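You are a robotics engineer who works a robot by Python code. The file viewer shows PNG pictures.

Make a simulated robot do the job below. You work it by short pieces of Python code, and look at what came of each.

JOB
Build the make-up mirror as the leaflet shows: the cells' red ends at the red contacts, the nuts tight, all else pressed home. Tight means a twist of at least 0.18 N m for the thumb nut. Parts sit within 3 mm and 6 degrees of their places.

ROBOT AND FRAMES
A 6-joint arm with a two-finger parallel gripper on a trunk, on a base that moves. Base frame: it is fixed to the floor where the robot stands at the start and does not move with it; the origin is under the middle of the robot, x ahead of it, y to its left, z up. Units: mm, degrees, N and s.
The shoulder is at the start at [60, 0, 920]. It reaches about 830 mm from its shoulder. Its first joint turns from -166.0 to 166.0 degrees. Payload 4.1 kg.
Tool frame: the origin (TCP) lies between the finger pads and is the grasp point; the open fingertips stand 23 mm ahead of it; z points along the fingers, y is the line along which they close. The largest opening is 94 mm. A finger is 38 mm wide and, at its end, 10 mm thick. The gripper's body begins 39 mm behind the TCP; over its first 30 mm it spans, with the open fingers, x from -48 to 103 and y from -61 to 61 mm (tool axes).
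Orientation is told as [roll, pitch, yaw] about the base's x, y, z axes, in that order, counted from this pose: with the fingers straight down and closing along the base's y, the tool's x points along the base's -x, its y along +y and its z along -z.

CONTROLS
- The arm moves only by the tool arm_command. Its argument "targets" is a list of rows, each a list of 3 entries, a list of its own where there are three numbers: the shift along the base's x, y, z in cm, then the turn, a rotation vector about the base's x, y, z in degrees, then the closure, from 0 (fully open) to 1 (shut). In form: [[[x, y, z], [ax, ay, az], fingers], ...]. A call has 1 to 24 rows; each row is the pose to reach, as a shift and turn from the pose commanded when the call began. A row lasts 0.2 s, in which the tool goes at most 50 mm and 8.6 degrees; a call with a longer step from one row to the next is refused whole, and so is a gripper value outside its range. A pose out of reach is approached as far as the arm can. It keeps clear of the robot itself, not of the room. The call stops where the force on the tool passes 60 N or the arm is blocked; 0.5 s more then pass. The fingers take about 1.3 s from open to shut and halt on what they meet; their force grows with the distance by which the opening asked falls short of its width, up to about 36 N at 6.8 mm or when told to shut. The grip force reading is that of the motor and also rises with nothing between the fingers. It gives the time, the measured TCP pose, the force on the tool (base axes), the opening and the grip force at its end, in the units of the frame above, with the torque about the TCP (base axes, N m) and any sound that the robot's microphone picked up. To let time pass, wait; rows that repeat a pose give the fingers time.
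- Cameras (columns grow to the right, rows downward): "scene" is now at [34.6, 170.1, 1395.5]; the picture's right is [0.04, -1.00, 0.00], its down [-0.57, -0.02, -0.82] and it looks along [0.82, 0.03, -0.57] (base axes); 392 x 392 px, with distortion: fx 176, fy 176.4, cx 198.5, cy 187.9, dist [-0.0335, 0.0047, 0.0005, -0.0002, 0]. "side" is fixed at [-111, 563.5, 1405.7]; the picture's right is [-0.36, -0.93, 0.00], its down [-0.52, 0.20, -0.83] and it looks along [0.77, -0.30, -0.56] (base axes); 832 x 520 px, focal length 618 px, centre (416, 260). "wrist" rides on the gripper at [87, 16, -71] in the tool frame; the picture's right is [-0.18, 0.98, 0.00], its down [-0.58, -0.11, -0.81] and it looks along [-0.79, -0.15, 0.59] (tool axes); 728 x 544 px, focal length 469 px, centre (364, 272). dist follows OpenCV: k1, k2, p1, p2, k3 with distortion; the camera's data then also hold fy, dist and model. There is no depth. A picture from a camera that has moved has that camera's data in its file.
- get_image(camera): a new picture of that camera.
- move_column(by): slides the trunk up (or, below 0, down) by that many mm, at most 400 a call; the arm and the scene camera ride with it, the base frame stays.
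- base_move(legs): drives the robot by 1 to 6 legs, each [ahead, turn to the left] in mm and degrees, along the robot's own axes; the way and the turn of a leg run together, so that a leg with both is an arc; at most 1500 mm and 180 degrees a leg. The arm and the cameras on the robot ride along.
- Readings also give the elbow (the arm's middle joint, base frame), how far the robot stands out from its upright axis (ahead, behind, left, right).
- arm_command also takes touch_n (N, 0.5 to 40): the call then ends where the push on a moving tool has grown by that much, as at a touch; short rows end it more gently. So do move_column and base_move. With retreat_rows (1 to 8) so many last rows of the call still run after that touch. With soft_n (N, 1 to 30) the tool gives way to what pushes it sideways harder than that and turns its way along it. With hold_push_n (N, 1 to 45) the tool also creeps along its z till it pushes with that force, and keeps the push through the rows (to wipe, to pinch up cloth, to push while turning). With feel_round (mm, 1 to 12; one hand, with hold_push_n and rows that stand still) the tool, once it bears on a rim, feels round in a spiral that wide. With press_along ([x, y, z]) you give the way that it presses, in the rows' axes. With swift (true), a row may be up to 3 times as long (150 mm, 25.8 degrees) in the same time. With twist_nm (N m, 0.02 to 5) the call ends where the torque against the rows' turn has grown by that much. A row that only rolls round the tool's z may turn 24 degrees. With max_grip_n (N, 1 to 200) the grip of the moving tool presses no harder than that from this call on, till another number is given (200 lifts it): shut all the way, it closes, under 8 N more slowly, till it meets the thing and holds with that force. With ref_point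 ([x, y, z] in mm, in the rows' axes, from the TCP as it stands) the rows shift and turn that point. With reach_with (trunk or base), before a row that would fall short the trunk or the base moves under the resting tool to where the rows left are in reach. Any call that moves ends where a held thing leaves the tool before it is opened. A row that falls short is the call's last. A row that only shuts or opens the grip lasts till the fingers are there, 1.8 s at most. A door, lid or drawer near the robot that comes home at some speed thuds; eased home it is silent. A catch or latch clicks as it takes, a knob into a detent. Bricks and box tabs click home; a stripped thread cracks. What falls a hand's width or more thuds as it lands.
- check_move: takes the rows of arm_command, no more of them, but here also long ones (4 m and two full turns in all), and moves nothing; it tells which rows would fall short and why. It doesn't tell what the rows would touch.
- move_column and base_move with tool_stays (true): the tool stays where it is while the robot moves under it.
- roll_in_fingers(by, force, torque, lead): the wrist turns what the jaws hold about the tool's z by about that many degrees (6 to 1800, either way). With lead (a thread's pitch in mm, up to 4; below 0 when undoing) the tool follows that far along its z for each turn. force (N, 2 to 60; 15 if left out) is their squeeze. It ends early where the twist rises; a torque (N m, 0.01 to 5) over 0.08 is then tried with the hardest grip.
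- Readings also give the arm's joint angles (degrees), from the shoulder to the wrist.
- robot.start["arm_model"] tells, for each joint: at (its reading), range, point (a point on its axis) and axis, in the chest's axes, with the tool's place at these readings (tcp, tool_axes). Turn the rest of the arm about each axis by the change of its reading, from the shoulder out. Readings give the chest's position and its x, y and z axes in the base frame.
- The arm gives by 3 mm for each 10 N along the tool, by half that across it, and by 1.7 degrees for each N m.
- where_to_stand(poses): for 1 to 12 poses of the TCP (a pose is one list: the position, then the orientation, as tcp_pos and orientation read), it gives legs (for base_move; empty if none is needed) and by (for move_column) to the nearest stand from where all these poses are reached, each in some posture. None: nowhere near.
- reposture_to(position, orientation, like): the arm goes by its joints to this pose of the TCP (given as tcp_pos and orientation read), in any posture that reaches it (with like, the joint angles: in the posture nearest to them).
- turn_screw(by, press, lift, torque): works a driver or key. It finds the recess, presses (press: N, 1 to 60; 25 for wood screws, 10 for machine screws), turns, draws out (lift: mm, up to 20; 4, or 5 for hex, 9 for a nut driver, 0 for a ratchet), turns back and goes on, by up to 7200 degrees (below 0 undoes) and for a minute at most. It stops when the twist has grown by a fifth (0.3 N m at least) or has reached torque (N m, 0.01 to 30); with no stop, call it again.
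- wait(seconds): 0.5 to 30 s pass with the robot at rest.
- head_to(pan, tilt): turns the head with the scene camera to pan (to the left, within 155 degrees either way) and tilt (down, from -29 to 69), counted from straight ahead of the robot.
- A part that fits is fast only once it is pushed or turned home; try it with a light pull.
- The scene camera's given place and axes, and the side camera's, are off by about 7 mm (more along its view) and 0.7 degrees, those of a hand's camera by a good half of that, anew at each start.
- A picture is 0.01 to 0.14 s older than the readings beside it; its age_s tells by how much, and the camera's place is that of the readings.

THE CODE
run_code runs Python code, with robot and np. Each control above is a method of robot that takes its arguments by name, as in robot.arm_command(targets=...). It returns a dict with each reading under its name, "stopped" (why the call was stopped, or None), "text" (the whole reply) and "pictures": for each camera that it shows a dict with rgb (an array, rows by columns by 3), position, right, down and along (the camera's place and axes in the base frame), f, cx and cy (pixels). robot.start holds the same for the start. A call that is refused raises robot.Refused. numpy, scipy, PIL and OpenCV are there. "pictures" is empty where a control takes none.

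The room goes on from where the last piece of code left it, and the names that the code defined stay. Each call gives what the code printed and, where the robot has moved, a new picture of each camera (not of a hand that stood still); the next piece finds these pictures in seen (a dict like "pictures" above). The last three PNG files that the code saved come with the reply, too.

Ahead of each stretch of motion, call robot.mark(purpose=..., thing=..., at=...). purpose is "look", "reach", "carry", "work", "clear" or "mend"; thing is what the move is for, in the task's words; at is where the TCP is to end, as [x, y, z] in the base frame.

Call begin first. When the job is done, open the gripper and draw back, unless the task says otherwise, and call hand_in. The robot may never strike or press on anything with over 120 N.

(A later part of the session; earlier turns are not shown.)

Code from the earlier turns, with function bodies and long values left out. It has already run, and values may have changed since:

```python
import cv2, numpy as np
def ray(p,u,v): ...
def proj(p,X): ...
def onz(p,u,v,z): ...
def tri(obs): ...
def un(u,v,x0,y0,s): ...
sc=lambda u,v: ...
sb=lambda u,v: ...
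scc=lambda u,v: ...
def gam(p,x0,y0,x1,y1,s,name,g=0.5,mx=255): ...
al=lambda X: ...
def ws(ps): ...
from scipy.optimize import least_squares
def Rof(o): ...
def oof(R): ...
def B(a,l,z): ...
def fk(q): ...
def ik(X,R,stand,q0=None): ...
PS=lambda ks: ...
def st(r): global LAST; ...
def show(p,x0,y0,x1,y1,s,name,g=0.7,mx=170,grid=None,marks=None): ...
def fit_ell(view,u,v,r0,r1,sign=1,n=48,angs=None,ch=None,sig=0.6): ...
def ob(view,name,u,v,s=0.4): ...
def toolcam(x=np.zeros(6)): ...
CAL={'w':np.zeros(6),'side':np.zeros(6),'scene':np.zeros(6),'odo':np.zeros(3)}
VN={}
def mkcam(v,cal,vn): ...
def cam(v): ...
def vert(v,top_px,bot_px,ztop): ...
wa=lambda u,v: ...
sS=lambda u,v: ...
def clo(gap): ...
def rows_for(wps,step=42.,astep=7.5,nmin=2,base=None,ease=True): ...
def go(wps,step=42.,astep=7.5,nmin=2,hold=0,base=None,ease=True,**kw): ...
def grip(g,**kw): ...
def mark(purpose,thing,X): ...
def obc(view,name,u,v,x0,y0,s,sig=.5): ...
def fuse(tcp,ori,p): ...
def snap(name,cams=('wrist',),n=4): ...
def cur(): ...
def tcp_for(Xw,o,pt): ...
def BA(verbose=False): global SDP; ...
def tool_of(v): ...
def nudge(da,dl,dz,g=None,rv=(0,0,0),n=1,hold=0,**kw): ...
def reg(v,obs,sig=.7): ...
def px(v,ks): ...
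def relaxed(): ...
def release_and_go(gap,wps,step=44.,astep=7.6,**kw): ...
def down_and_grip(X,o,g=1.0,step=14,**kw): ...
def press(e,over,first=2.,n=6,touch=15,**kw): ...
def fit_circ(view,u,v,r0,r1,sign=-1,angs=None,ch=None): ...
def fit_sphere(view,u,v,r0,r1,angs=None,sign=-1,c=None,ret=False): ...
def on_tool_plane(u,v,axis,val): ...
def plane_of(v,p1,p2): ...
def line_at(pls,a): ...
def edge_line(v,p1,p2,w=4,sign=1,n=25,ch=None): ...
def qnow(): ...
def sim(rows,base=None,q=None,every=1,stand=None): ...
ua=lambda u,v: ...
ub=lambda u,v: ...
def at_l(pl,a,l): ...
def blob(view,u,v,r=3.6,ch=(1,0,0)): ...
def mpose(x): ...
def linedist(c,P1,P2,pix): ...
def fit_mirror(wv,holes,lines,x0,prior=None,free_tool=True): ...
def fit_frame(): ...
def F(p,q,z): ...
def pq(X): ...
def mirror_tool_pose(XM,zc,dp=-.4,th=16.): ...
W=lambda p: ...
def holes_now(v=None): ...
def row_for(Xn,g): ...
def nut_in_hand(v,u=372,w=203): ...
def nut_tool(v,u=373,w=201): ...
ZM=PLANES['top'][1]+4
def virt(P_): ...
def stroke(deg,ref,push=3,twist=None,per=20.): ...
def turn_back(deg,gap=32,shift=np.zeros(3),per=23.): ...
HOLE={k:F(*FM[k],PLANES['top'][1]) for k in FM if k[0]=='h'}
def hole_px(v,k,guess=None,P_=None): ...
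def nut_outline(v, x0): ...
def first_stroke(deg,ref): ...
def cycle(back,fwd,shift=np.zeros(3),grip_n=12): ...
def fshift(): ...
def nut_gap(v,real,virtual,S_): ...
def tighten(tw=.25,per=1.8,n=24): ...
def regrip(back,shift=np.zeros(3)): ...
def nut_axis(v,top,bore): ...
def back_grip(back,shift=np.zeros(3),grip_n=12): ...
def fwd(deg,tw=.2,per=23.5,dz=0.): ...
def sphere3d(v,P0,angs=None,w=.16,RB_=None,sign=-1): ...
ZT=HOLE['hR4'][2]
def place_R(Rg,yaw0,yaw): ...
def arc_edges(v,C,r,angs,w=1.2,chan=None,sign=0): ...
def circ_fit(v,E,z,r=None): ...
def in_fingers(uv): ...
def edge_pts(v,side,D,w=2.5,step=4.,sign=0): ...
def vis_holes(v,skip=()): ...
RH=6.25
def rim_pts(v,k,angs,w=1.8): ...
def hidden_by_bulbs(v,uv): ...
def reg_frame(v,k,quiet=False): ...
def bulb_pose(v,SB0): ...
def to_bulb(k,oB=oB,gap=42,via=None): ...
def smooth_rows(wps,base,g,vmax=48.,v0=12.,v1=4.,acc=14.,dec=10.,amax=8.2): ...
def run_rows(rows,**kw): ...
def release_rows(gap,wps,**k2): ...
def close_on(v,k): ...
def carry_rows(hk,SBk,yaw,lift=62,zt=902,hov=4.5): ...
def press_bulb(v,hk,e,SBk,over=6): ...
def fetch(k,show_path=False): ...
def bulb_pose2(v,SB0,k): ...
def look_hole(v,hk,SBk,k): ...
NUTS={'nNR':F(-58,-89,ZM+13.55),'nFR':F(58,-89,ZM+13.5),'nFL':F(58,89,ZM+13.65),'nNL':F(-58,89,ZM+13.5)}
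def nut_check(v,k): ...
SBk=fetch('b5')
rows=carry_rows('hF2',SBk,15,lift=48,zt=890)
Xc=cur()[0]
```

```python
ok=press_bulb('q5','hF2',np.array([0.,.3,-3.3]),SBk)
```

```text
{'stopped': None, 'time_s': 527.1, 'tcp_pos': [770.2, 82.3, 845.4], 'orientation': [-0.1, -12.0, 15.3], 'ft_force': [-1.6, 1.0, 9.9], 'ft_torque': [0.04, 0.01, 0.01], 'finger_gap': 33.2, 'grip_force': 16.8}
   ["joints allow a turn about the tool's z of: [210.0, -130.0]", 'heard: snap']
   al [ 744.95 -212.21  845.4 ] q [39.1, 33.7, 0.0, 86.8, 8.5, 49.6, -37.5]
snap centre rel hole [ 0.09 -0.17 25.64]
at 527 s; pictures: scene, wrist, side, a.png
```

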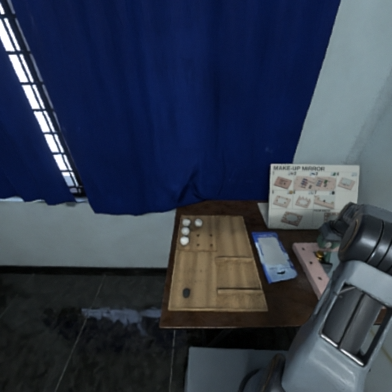

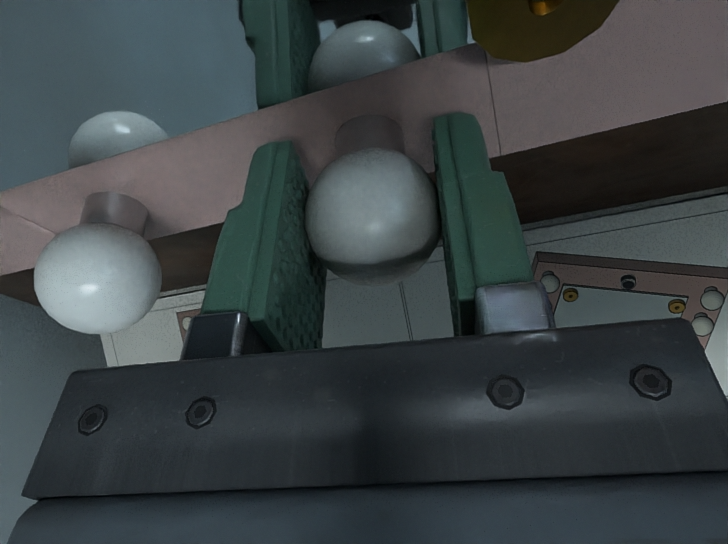

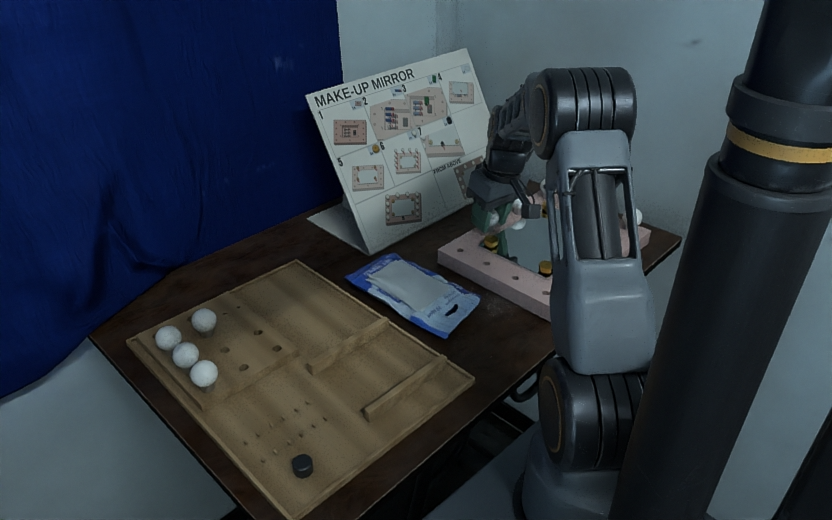

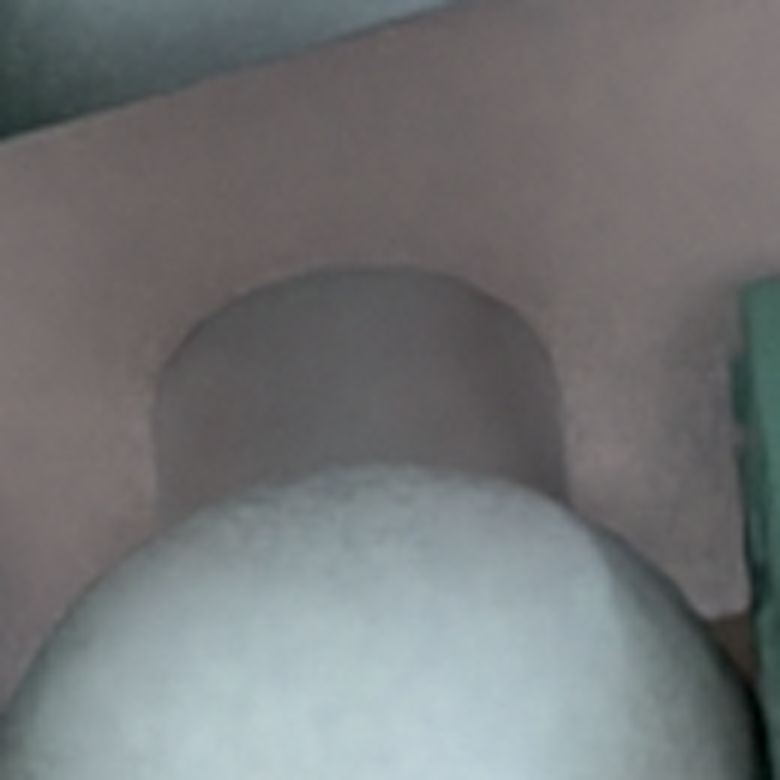

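```python
SBk=fetch('b6',True)
rows=carry_rows('hL4',SBk,15,lift=46,zt=888); Xc=cur()[0]; print(np.array([al(Xc+np.array(r_[0])*10) for r_ in rows]).round(0).tolist())
assert 'every row' in robot.check_move(targets=rows)['text']
r=run_rows(rows+[rows[-1]])
e=look_hole('p6','hL4',SBk,'b6')
```

```text
[[744.0, -213.0, 846.0], [744.0, -213.0, 846.0], [744.0, -213.0, 857.0], [744.0, -210.0, 882.0], [745.0, -176.0, 892.0], [748.0, -130.0, 892.0], [751.0, -84.0, 892.0], [756.0, -38.0, 892.0], [761.0, 8.0, 892.0], [768.0, 54.0, 892.0], [776.0, 100.0, 892.0], [785.0, 145.0, 892.0], [796.0, 190.0, 892.0], [810.0, 235.0, 892.0], [827.0, 273.0, 889.0], [841.0, 300.0, 877.0], [842.0, 302.0, 855.0], [842.0, 302.0, 841.0], [842.0, 302.0, 837.0]]
{'stopped': None, 'time_s': 531.7, 'tcp_pos': [665.3, 595.3, 836.5], 'orientation': [0.3, -11.7, 23.3], 'ft_force': [-0.5, 0.1, -0.3], 'ft_torque': [-0.02, -0.01, -0.02], 'finger_gap': 42.4, 'grip_force': 0.0}
   ["joints allow a turn about the tool's z of: [150.0, -190.0]"]
   al [839.86 302.73 836.5 ] q [-20.7, 37.3, 0.0, 82.5, -4.7, 49.1, 21.9]
bulb in tool [-1.23 -0.11 11.06] 63 90
{'stopped': None, 'time_s': 532.9, 'tcp_pos': [665.3, 595.5, 836.2], 'orientation': [0.2, -11.7, 23.3], 'ft_force': [-0.1, 0.2, 0.5], 'ft_torque': [0.0, -0.01, -0.02], 'finger_gap': 33.4, 'grip_force': 17.6}
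   ["joints allow a turn about the tool's z of: [150.0, -190.0]"]
   al [839.93 302.91 836.2 ] q [-20.7, 37.4, 0.0, 82.5, -4.8, 49.1, 22.0]
held at [-1.44  0.06 10.86] 56 90 (range [-2.07 -0.04 11.45] )
[[840.0, 303.0, 848.0], [836.0, 295.0, 868.0], [825.0, 264.0, 883.0], [813.0, 221.0, 885.0], [801.0, 178.0, 886.0], [791.0, 134.0, 887.0], [782.0, 91.0, 888.0], [772.0, 47.0, 888.0], [761.0, 4.0, 888.0], [750.0, -39.0, 886.0], [740.0, -78.0, 884.0], [733.0, -107.0, 883.0], [729.0, -123.0, 877.0], [729.0, -123.0, 865.0], [729.0, -123.0, 862.0]]
{'stopped': None, 'time_s': 536.2, 'tcp_pos': [722.7, 158.4, 862.4], 'orientation': [0.3, -11.7, 15.3], 'ft_force': [0.4, 0.4, -1.3], 'ft_torque': [-0.01, 0.01, 0.03], 'finger_gap': 33.4, 'grip_force': 17.3}
   ["joints allow a turn about the tool's z of: [200.0, -140.0]"]
   al [ 729.41 -123.86  862.4 ] q [31.5, 22.2, 0.0, 102.2, 7.2, 45.4, -29.5]
reg p6 [ 0.58 -0.57 -1.1  -0.03 -0.02  0.02] sd [0.33 0.1  0.36] {'hL4': (38, 41), 'L': (1, 8), 'F': (4, 4)}
ranges [123.1 123.3 122.9] sphere in tool [-1.71  0.05 11.22] 59 90 tip-centre [ -0.23   0.22 -36.4 ] 34 35
tip err [-0.26  1.38 -2.94] centre err [-0.48  1.6 ]
at 536 s; pictures: scene, wrist, side, a.png
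```

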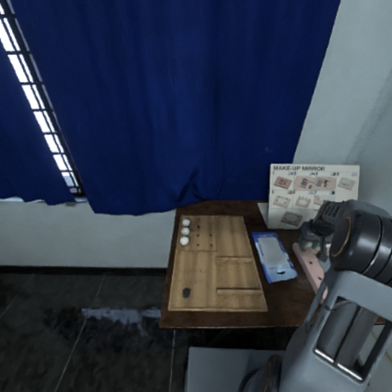

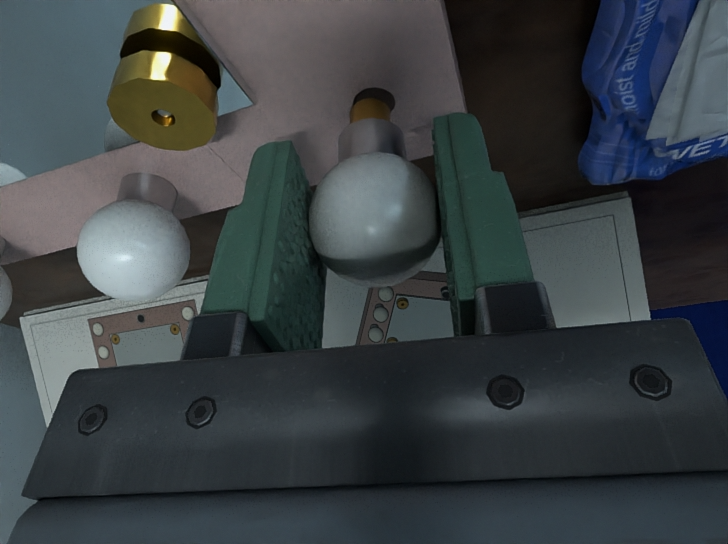

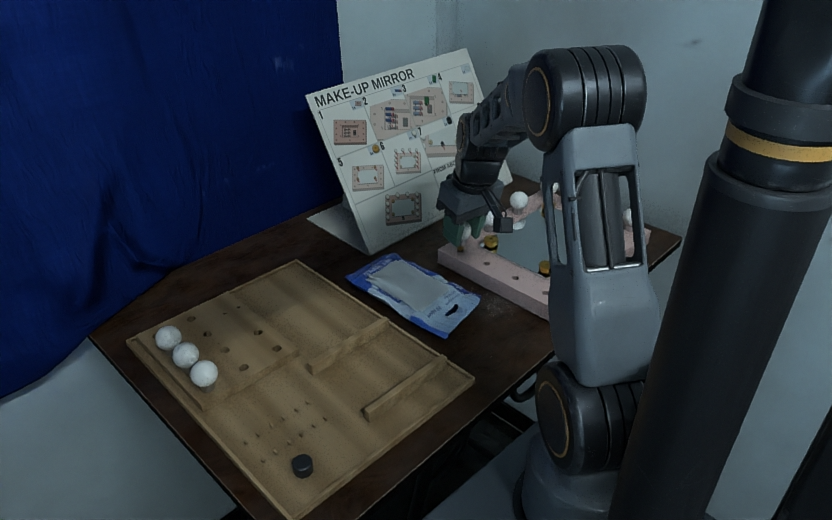

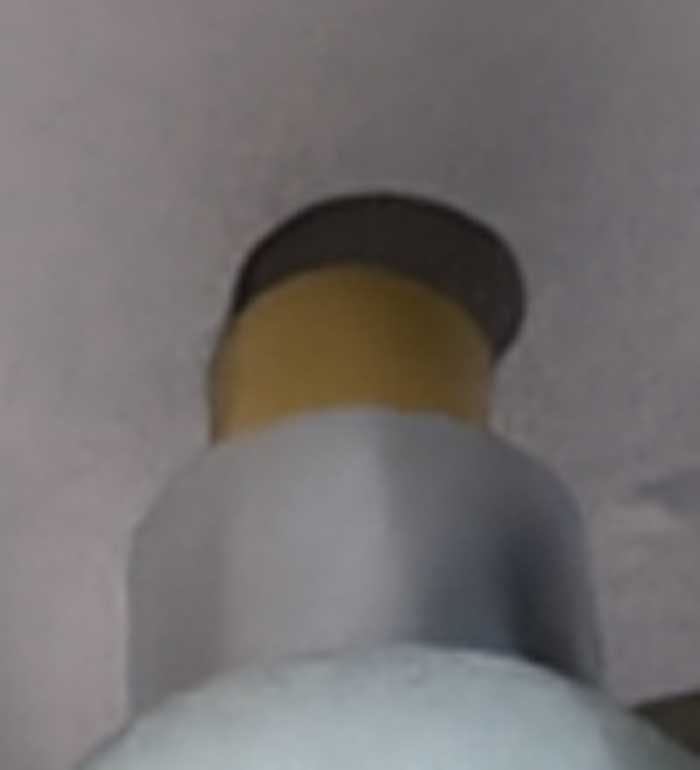

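```python
for v,k in(('p7','nFR'),('p9','nNR'),('p4','nFR'),('p6','nFL')):
    s=nut_check(v,k); c=cam(v); d=s[0]-c['position']; d/=np.linalg.norm(d)
    t=((NUTS[k]-c['position'])[:2]@d[:2])/(d[:2]@d[:2]); Pn=c['position']+t*d; print('    -> top z-ZM',round(Pn[2]-ZM,2),'side err',al(Pn-NUTS[k])[:2].round(2))
```

```text
p7 nFR [568.2  38.9] off [-0.44  0.27  0.  ] (np.float64(2.8236176729115887), 30, 36)
    -> top z-ZM 12.96 side err [-0.01 -0.02]
p9 nNR [587.3  51.6] off [-0.58  0.28  0.  ] (np.float64(2.777552748954002), 30, 36)
    -> top z-ZM 12.93 side err [-0.04 -0.06]
p4 nFR [135.7  96.9] off [-0.26  0.44  0.  ] (np.float64(2.784765222831449), 25, 36)
    -> top z-ZM 13.06 side err [0.07 0.06]
p6 nFL [161.  120.5] off [  6231.68 -19812.6       0.  ] (np.float64(20768.315284522305), 4, 36)
    -> top z-ZM 98.58 side err [-44.63 -14.15]
at 536 s; pictures: none, as the robot has not moved
```

```python
for k in NUTS: NUTS[k][2]=ZM+13.0
NUTS['nFL'][2]+=.15
def nut_rim(v,k):
    c=cam(v); C=NUTS[k].copy()
    for w in(1.6,.6):
        E=arc_edges(v,C,2.8,np.arange(0,360,10),w=w,sign=1); H=np.array([onz(c,*e,C[2]) for e in E])[:,:2]
        s=least_squares(lambda x:np.hypot(*(H-x).T)-2.8,C[:2],loss='cauchy',f_scale=.15); C[:2]=s.x
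    print(k,'off',al(C-NUTS[k]).round(2),int((np.abs(s.fun)<.2).sum())); return proj(c,C)[0],E
uv,E=nut_rim('p6','nFL'); show('p6',135,95,190,140,12,'b.png',g=.8,marks=[tuple(e) for e in E])
def reg2(v,hk,nk):
    c=cam(v); Eh=rim_pts(v,hk,np.arange(-100,101,5),.8); Hc=circ_fit(v,Eh,ZT,RH)[0]; uh=proj(c,Hc)[0]; un_,_=nut_rim(v,nk)
    x0=VN[v].copy(); sig=np.array([.6,.6,.5,.08,.08,.08])
    s=least_squares(lambda x:np.r_[(x-x0)/sig,(proj(mkcam(v,CAL,x),HOLE[hk])[0]-uh)/.25,(proj(mkcam(v,CAL,x),NUTS[nk])[0]-un_)/.5],x0); VN[v]=s.x; print('reg2',s.x.round(2),s.fun[6:].round(1)); LAST['fused']=tool_of(v)
reg2('p6','hL4','nFL'); P,T=bulb_pose2('p6',SBk,'b6'); print('tip err',al(HOLE['hL4']-T),al(HOLE['hL4']-P)[:2])
```

```text
nFL off [-0.32  0.74  0.  ] 26
nFL off [-0.32  0.74  0.  ] 26
reg2 [ 0.1  -0.62 -0.5  -0.09  0.01  0.08] [ 0.4 -0.9 -0.7  1.8]
ranges [123.1 123.3 122.8] sphere in tool [-1.71  0.05 11.22] 59 90 tip-centre [ -0.25   0.19 -36.4 ] 35 35
tip err [ 0.24  1.29 -3.53] [-0.01  1.47]
at 536 s; pictures: b.png
```

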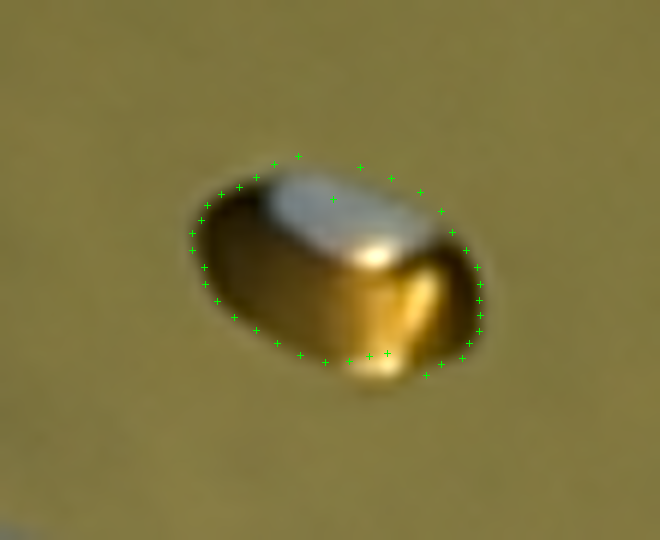

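```python
ok=press_bulb('q6','hL4',np.array([.05,1.2,-3.3]),SBk)
```

```text
{'stopped': None, 'time_s': 537.7, 'tcp_pos': [722.1, 158.9, 847.0], 'orientation': [0.2, -11.8, 15.2], 'ft_force': [-0.8, -1.8, 8.9], 'ft_torque': [-0.09, -0.03, -0.04], 'finger_gap': 33.4, 'grip_force': 17.3}
   ["joints allow a turn about the tool's z of: [200.0, -140.0]", 'heard: snap']
   al [ 729.04 -123.17  847.  ] q [31.3, 23.4, 0.0, 103.3, 7.5, 42.9, -29.7]
snap centre rel hole [-0.09  0.11 26.31]
at 538 s; pictures: scene, wrist, side, a.png
```

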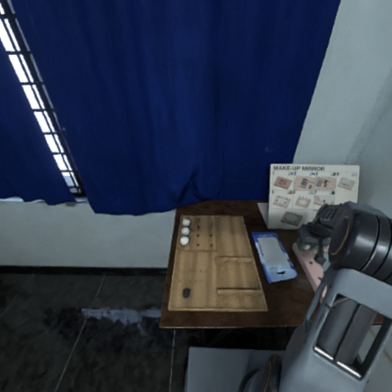

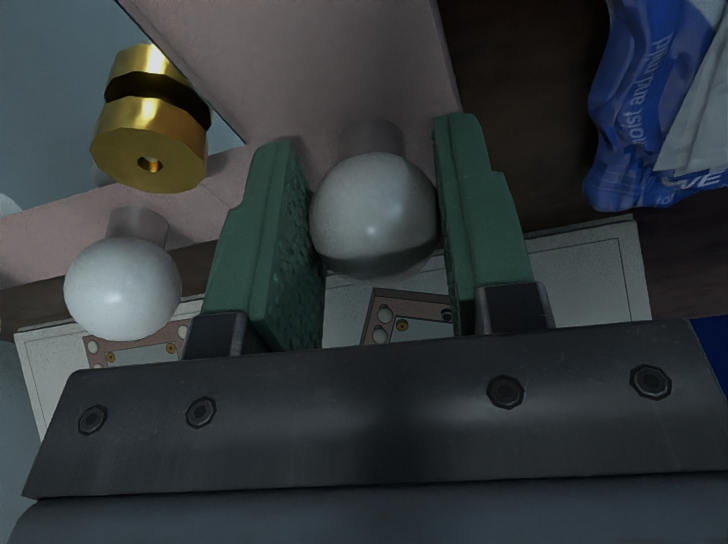

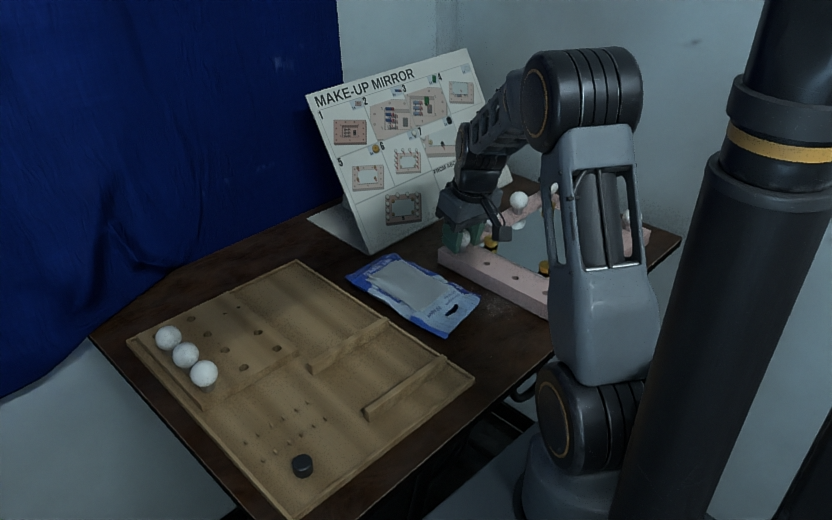

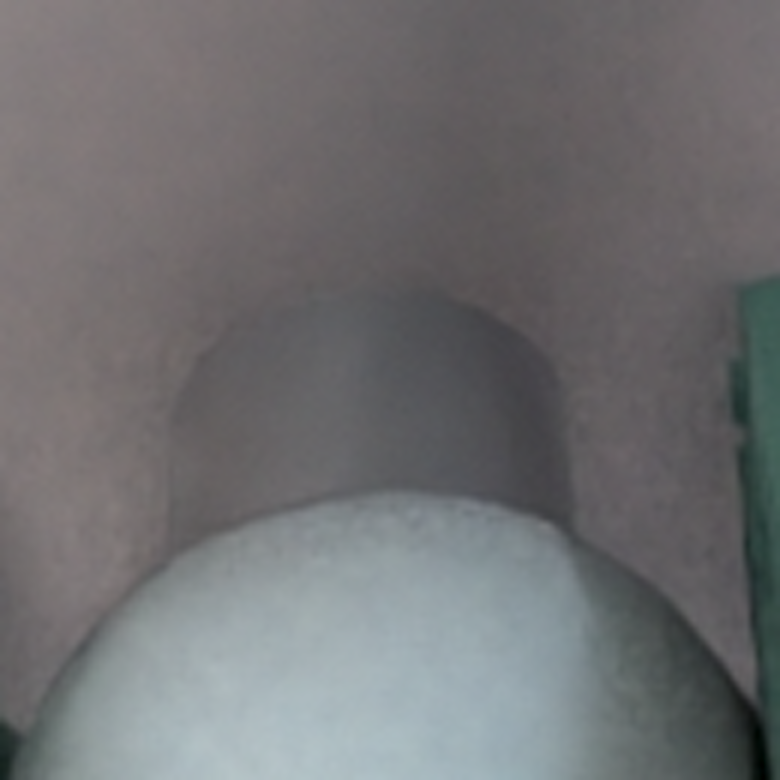

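```python
SBk=fetch('b2')
rows=carry_rows('hL3',SBk,-25,lift=46,zt=888); Xc=cur()[0]; print(np.array([al(Xc+np.array(r_[0])*10) for r_ in rows]).round(0).tolist())
assert 'every row' in robot.check_move(targets=rows)['text']
r=run_rows(rows+[rows[-1]])
e=look_hole('p2','hL3',SBk,'b2')
```

```text
{'stopped': None, 'time_s': 541.8, 'tcp_pos': [644.5, 644.9, 835.1], 'orientation': [0.0, -11.7, 23.6], 'ft_force': [0.1, 0.2, 0.2], 'ft_torque': [-0.01, -0.03, 0.0], 'finger_gap': 42.5, 'grip_force': 0.0}
   ["joints allow a turn about the tool's z of: [140.0, -200.0]"]
   al [839.15 356.51 835.1 ] q [-26.1, 41.2, 0.0, 76.1, -6.0, 52.2, 27.7]
bulb in tool [-1.44  0.71  9.6 ] 56 90
{'stopped': None, 'time_s': 542.8, 'tcp_pos': [645.1, 645.6, 835.6], 'orientation': [0.0, -11.7, 23.6], 'ft_force': [-0.1, 0.8, -0.2], 'ft_torque': [0.0, 0.04, 0.01], 'finger_gap': 33.5, 'grip_force': 17.1}
   ["joints allow a turn about the tool's z of: [140.0, -200.0]"]
   al [839.97 356.93 835.6 ] q [-26.1, 41.3, 0.0, 76.0, -6.0, 52.2, 27.7]
held at [-1.66  0.06  9.97] 49 90 (range [-1.94  0.02 10.22] )
[[839.0, 357.0, 847.0], [836.0, 347.0, 869.0], [824.0, 314.0, 882.0], [808.0, 271.0, 884.0], [793.0, 227.0, 886.0], [777.0, 183.0, 887.0], [762.0, 139.0, 887.0], [747.0, 95.0, 888.0], [731.0, 51.0, 888.0], [716.0, 7.0, 888.0], [700.0, -37.0, 886.0], [686.0, -77.0, 884.0], [676.0, -107.0, 883.0], [670.0, -123.0, 877.0], [670.0, -123.0, 864.0], [670.0, -123.0, 861.0]]
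{'stopped': None, 'time_s': 546.3, 'tcp_pos': [666.9, 138.0, 862.0], 'orientation': [0.0, -12.0, -25.0], 'ft_force': [0.0, -1.0, -0.7], 'ft_torque': [0.01, 0.0, 0.0], 'finger_gap': 33.5, 'grip_force': 17.4}
   ["joints allow a turn about the tool's z of: [150.0, -190.0]"]
   al [ 670.03 -121.87  862.  ] q [32.1, 13.6, 0.0, 114.6, -4.8, 40.3, 18.2]
reg p2 [ 0.07 -0.79 -0.56  0.03 -0.01 -0.03] sd [0.11 0.11 0.17] {'hL3': (41, 41), 'L': (17, 17), 'F': (4, 4)}
ranges [122.4 122.3 122.2] sphere in tool [-1.68  0.03 10.04] 63 90 tip-centre [ -0.11   0.05 -36.4 ] 34 35
tip err [ 0.34 -0.35 -4.62] centre err [ 0.23 -0.3 ]
at 546 s; pictures: scene, wrist, side, a.png
```

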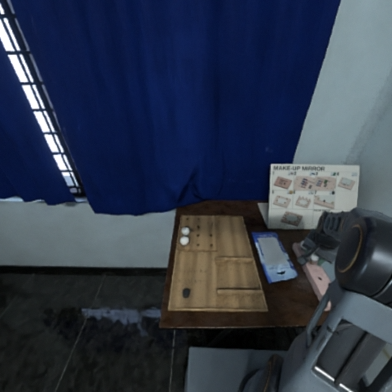

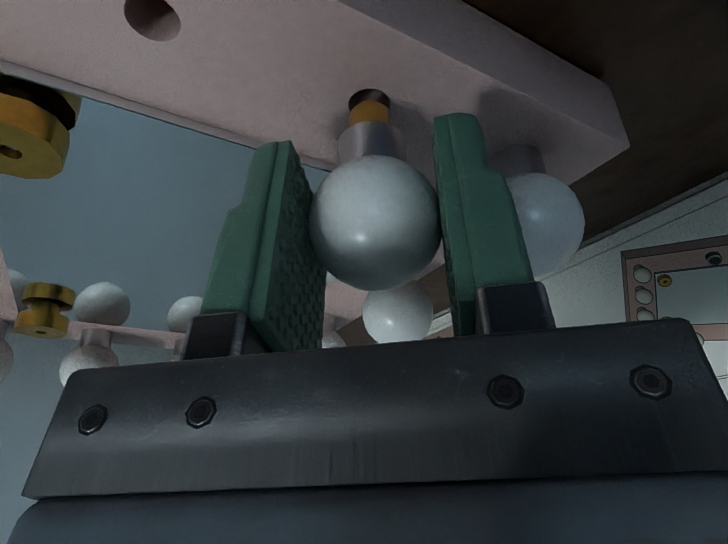

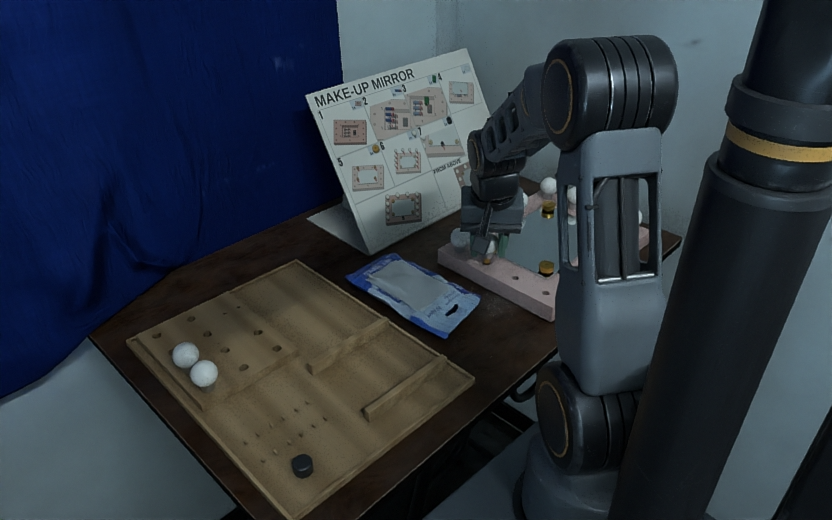

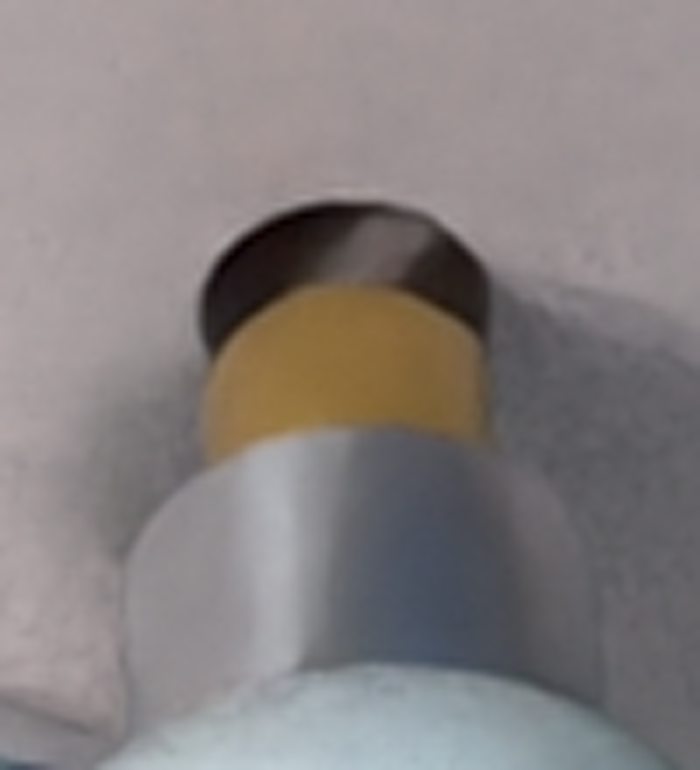

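```python
ok=press_bulb('q2','hL3',np.array([.25,-.25,-4.8]),SBk)
```

```text
{'stopped': None, 'time_s': 547.8, 'tcp_pos': [668.2, 135.8, 847.0], 'orientation': [0.1, -12.3, -25.1], 'ft_force': [-2.3, 0.8, 10.7], 'ft_torque': [-0.03, 0.03, 0.0], 'finger_gap': 33.5, 'grip_force': 17.4}
   ["joints allow a turn about the tool's z of: [150.0, -190.0]", 'heard: snap']
   al [ 670.42 -124.4   847.  ] q [32.1, 15.4, 0.0, 115.4, -5.1, 37.5, 18.6]
snap centre rel hole [ 0.14 -1.31 26.62]
at 548 s; pictures: scene, wrist, side, a.png
```

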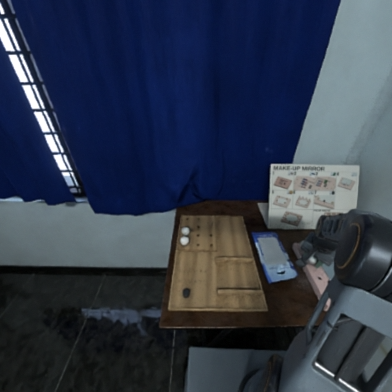

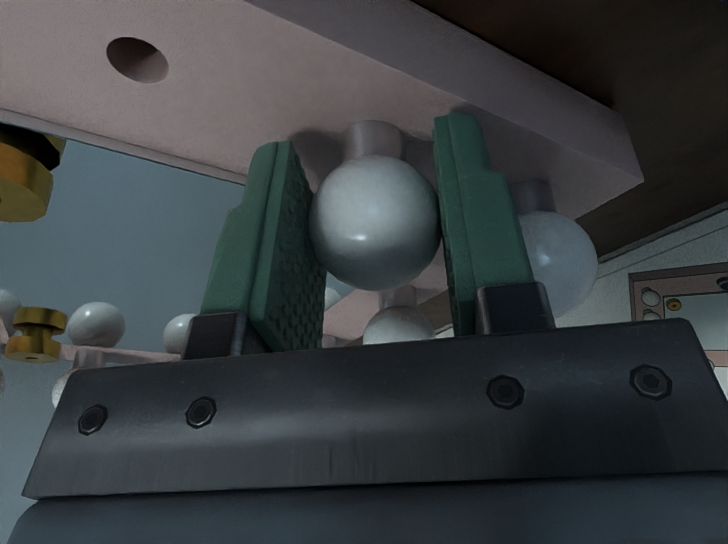

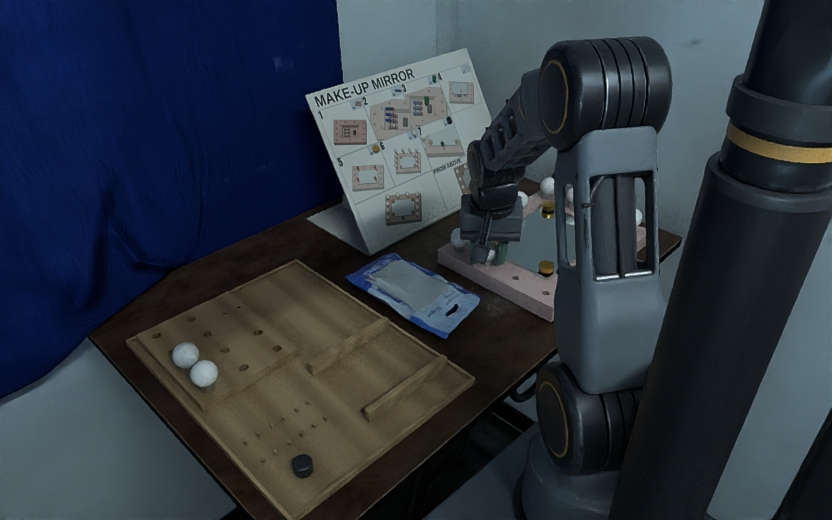

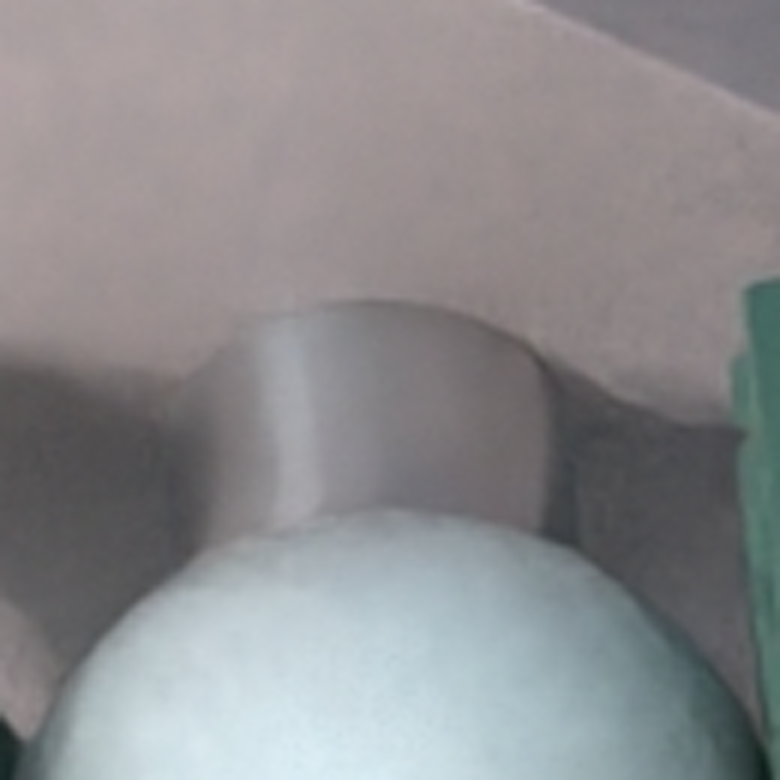

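```python
SBk=fetch('b1')
rows=carry_rows('hL2',SBk,-25,lift=46,zt=888); Xc=cur()[0]; print(np.array([al(Xc+np.array(r_[0])*10) for r_ in rows]).round(0).tolist())
assert 'every row' in robot.check_move(targets=rows)['text']
```

```text
{'stopped': None, 'time_s': 552.1, 'tcp_pos': [599.3, 626.9, 835.1], 'orientation': [0.1, -11.7, 23.6], 'ft_force': [0.2, 0.4, -0.4], 'ft_torque': [0.04, 0.02, -0.02], 'finger_gap': 42.4, 'grip_force': 0.1}
   ["joints allow a turn about the tool's z of: [140.0, -200.0]"]
   al [790.5  356.75 835.1 ] q [-28.5, 33.4, 0.0, 89.4, -7.0, 46.9, 31.1]
bulb in tool [-1.22 -0.83  9.59] 52 90
{'stopped': None, 'time_s': 553.3, 'tcp_pos': [599.5, 626.5, 834.9], 'orientation': [0.2, -11.7, 23.6], 'ft_force': [-0.7, 0.6, 0.4], 'ft_torque': [-0.01, 0.01, -0.01], 'finger_gap': 33.5, 'grip_force': 17.6}
   ["joints allow a turn about the tool's z of: [140.0, -200.0]"]
   al [790.54 356.3  834.9 ] q [-28.5, 33.4, 0.0, 89.4, -7.0, 46.9, 31.0]
held at [-0.94  0.05  9.22] 58 90 (range [-1.26 -0.    9.51] )
[[790.0, 356.0, 847.0], [789.0, 346.0, 869.0], [782.0, 311.0, 882.0], [765.0, 267.0, 884.0], [747.0, 224.0, 886.0], [730.0, 180.0, 887.0], [712.0, 136.0, 887.0], [694.0, 92.0, 888.0], [677.0, 48.0, 888.0], [659.0, 4.0, 888.0], [643.0, -40.0, 886.0], [628.0, -79.0, 884.0], [617.0, -110.0, 883.0], [611.0, -127.0, 876.0], [611.0, -127.0, 864.0], [611.0, -127.0, 861.0]]
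at 553 s; pictures: scene, wrist, side
```

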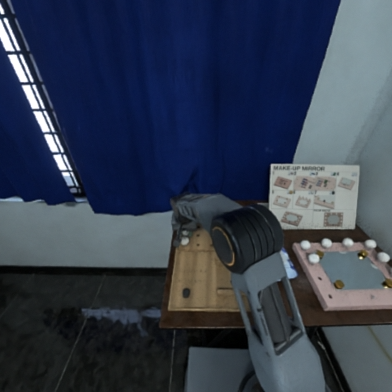

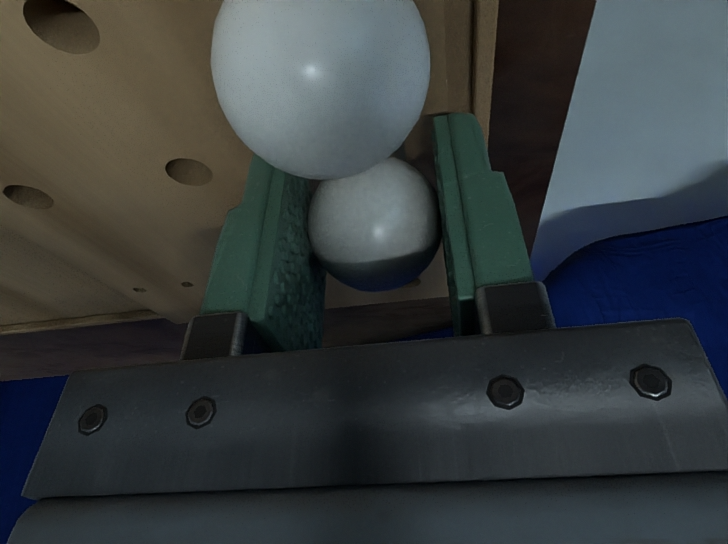

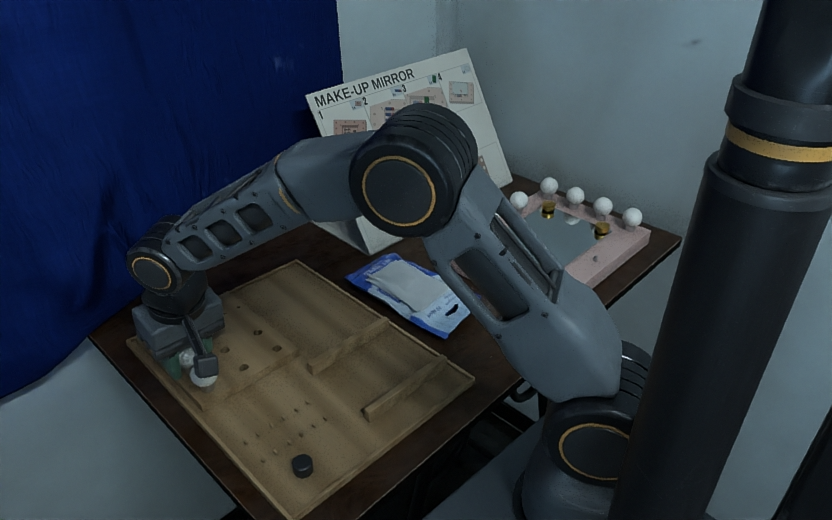

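```python
r=run_rows(rows+[rows[-1]])
e=look_hole('p1','hL2',SBk,'b1')
```

```text
{'stopped': None, 'time_s': 556.9, 'tcp_pos': [614.1, 110.6, 859.3], 'orientation': [0.4, -11.6, -25.1], 'ft_force': [-0.7, 1.0, -0.5], 'ft_torque': [-0.01, -0.01, 0.0], 'finger_gap': 33.5, 'grip_force': 17.7}
   ["joints allow a turn about the tool's z of: [160.0, -180.0]"]
   al [ 610.82 -127.5   859.3 ] q [38.0, 6.7, 0.0, 124.2, -2.4, 37.7, 10.6]
reg p1 [-0.33  0.56  0.37 -0.02  0.06 -0.01] sd [0.13 0.06 0.12] {'hL2': (36, 41), 'L': (26, 26), 'N': (20, 20)}
ranges [121.8 121.6 121.8] sphere in tool [-1.24  0.02  9.57] 63 90 tip-centre [ -0.23   0.26 -36.4 ] 35 35
tip err [ 0.42  0.02 -3.33] centre err [0.2  0.28]
at 557 s; pictures: scene, wrist, side, a.png
```

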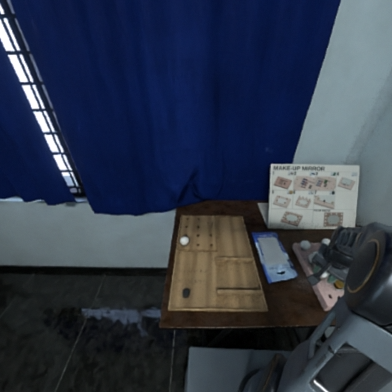

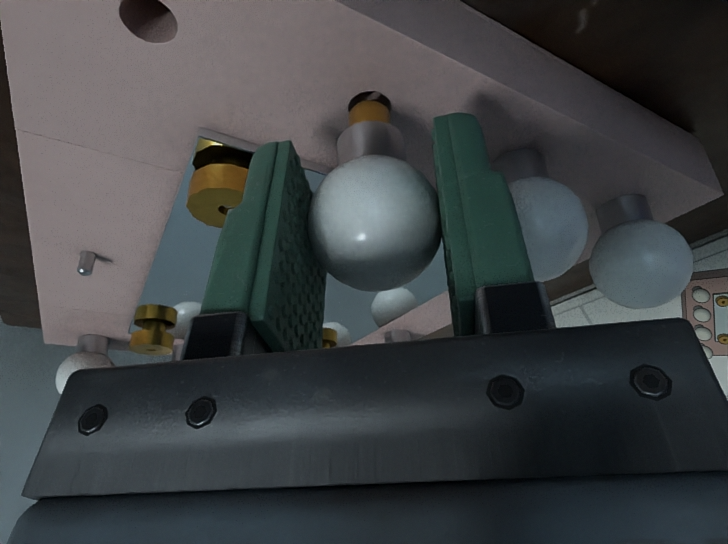

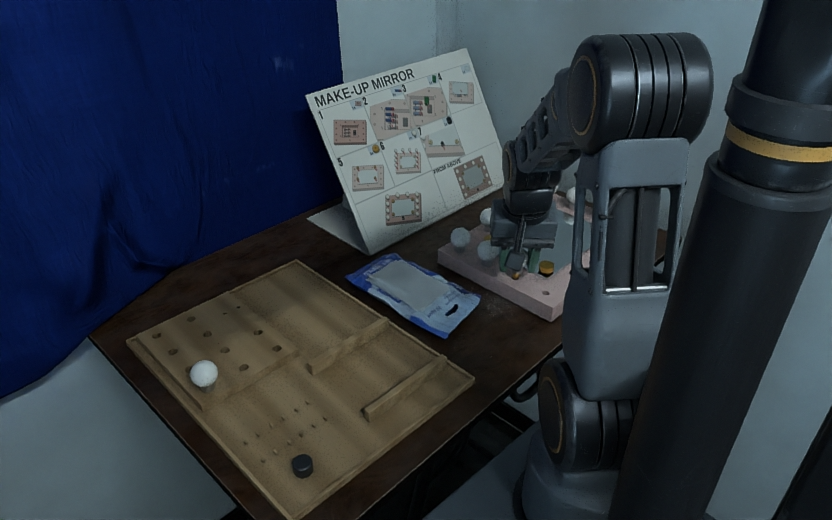

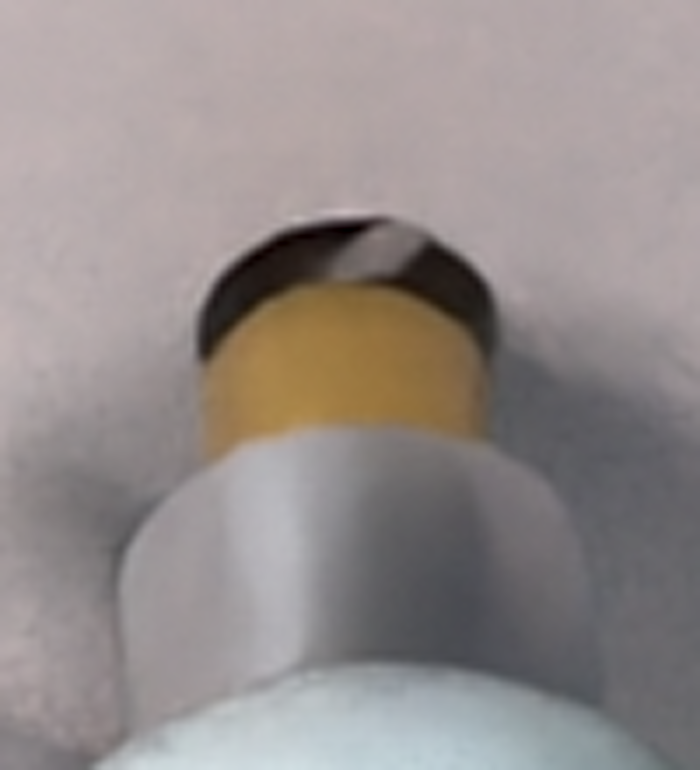

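```python
ok=press_bulb('q1','hL2',np.array([.2,.15,-3.6]),SBk)
```

```text
{'stopped': None, 'time_s': 558.4, 'tcp_pos': [614.1, 111.2, 845.9], 'orientation': [0.3, -11.7, -25.1], 'ft_force': [0.2, -0.9, 11.5], 'ft_torque': [-0.01, -0.04, -0.04], 'finger_gap': 33.5, 'grip_force': 17.4}
   ["joints allow a turn about the tool's z of: [160.0, -180.0]", 'heard: snap']
   al [ 611.04 -126.94  845.9 ] q [37.9, 8.2, 0.0, 125.2, -2.6, 35.0, 11.0]
snap centre rel hole [-0.26 -0.01 26.44]
at 558 s; pictures: scene, wrist, side, a.png
```

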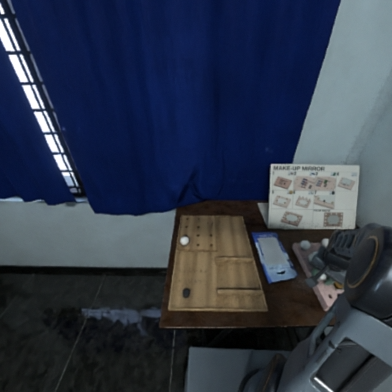

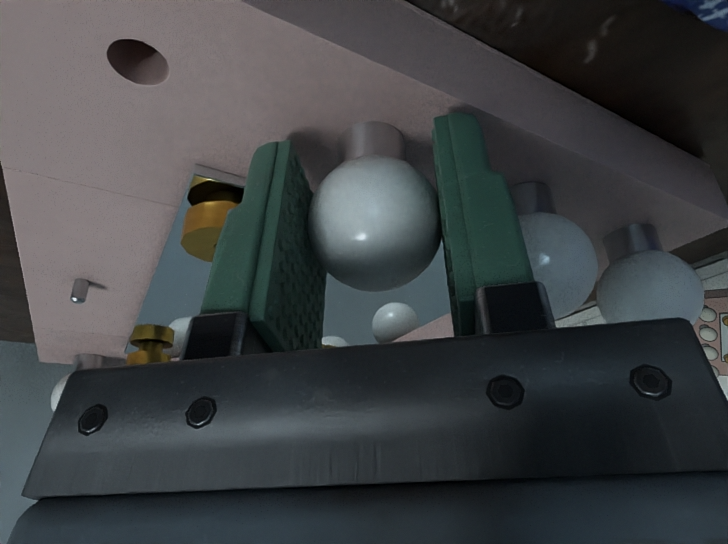

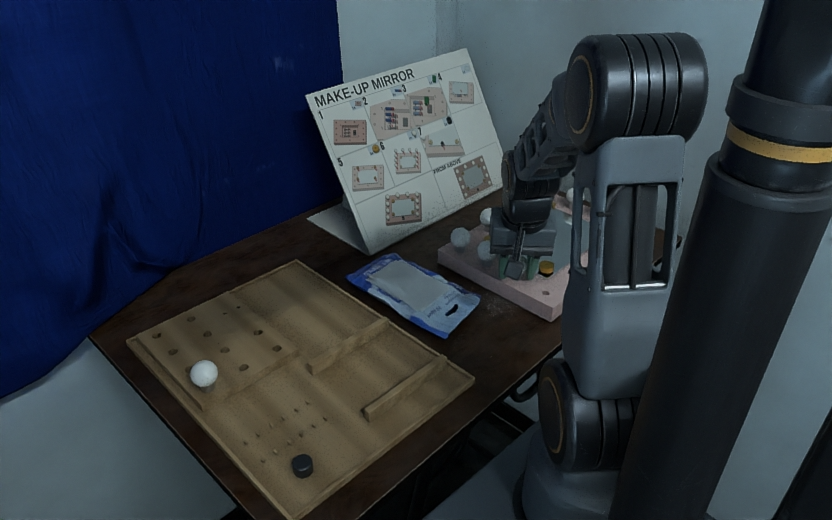

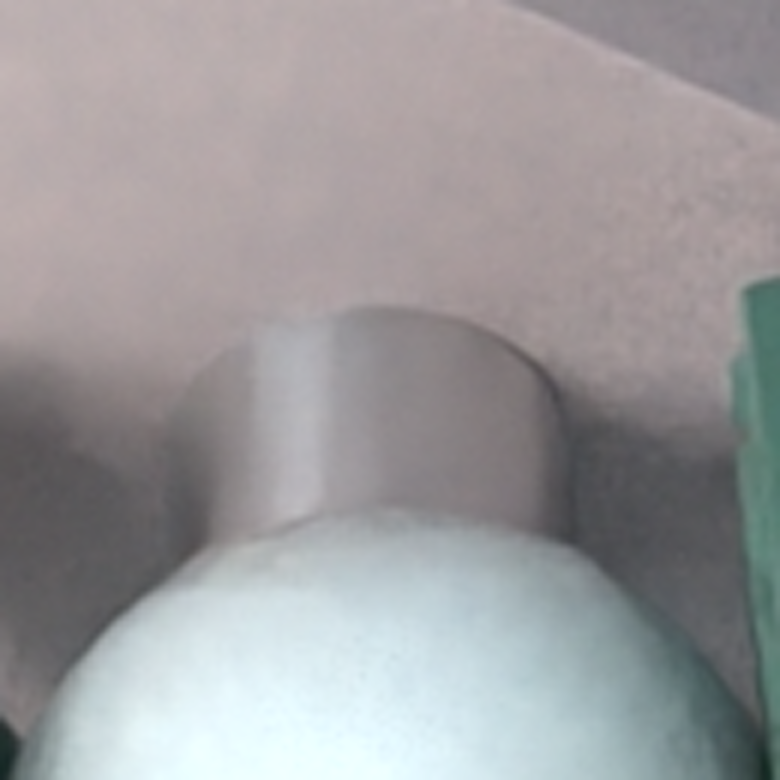

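```python
SBk=fetch('b0')
rows=carry_rows('hL1',SBk,-25,lift=46,zt=888); Xc=cur()[0]; print(np.array([al(Xc+np.array(r_[0])*10) for r_ in rows]).round(0).tolist())
print(robot.check_move(targets=rows)['text'])
```

```text
{'stopped': None, 'time_s': 562.7, 'tcp_pos': [553.8, 606.0, 836.9], 'orientation': [-0.5, -11.6, 23.7], 'ft_force': [-1.1, 0.4, 0.4], 'ft_torque': [0.01, -0.01, -0.02], 'finger_gap': 42.5, 'grip_force': 0.0}
   ["joints allow a turn about the tool's z of: [130.0, -200.0]"]
   al [740.49 354.42 836.9 ] q [-31.4, 26.4, 0.0, 100.5, -8.9, 43.5, 35.7]
bulb in tool [-0.43 -0.19 11.01] 66 90
{'stopped': None, 'time_s': 563.7, 'tcp_pos': [553.8, 606.1, 836.9], 'orientation': [-0.5, -11.6, 23.7], 'ft_force': [0.0, 0.0, 0.0], 'ft_torque': [0.0, 0.0, -0.01], 'finger_gap': 33.5, 'grip_force': 17.6}
   ["joints allow a turn about the tool's z of: [130.0, -200.0]"]
   al [740.52 354.51 836.9 ] q [-31.4, 26.4, 0.0, 100.5, -8.9, 43.5, 35.7]
held at [-0.47 -0.06 11.05] 64 90 (range [-0.5  -0.06 11.08] )
[[740.0, 355.0, 849.0], [739.0, 344.0, 871.0], [732.0, 310.0, 884.0], [714.0, 266.0, 885.0], [695.0, 222.0, 886.0], [676.0, 178.0, 887.0], [657.0, 134.0, 888.0], [639.0, 91.0, 888.0], [620.0, 47.0, 888.0], [603.0, 3.0, 888.0], [585.0, -42.0, 886.0], [570.0, -82.0, 884.0], [558.0, -112.0, 884.0], [551.0, -129.0, 878.0], [551.0, -129.0, 865.0], [551.0, -129.0, 863.0]]
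every row is in reach
at 564 s; pictures: scene, wrist, side
```

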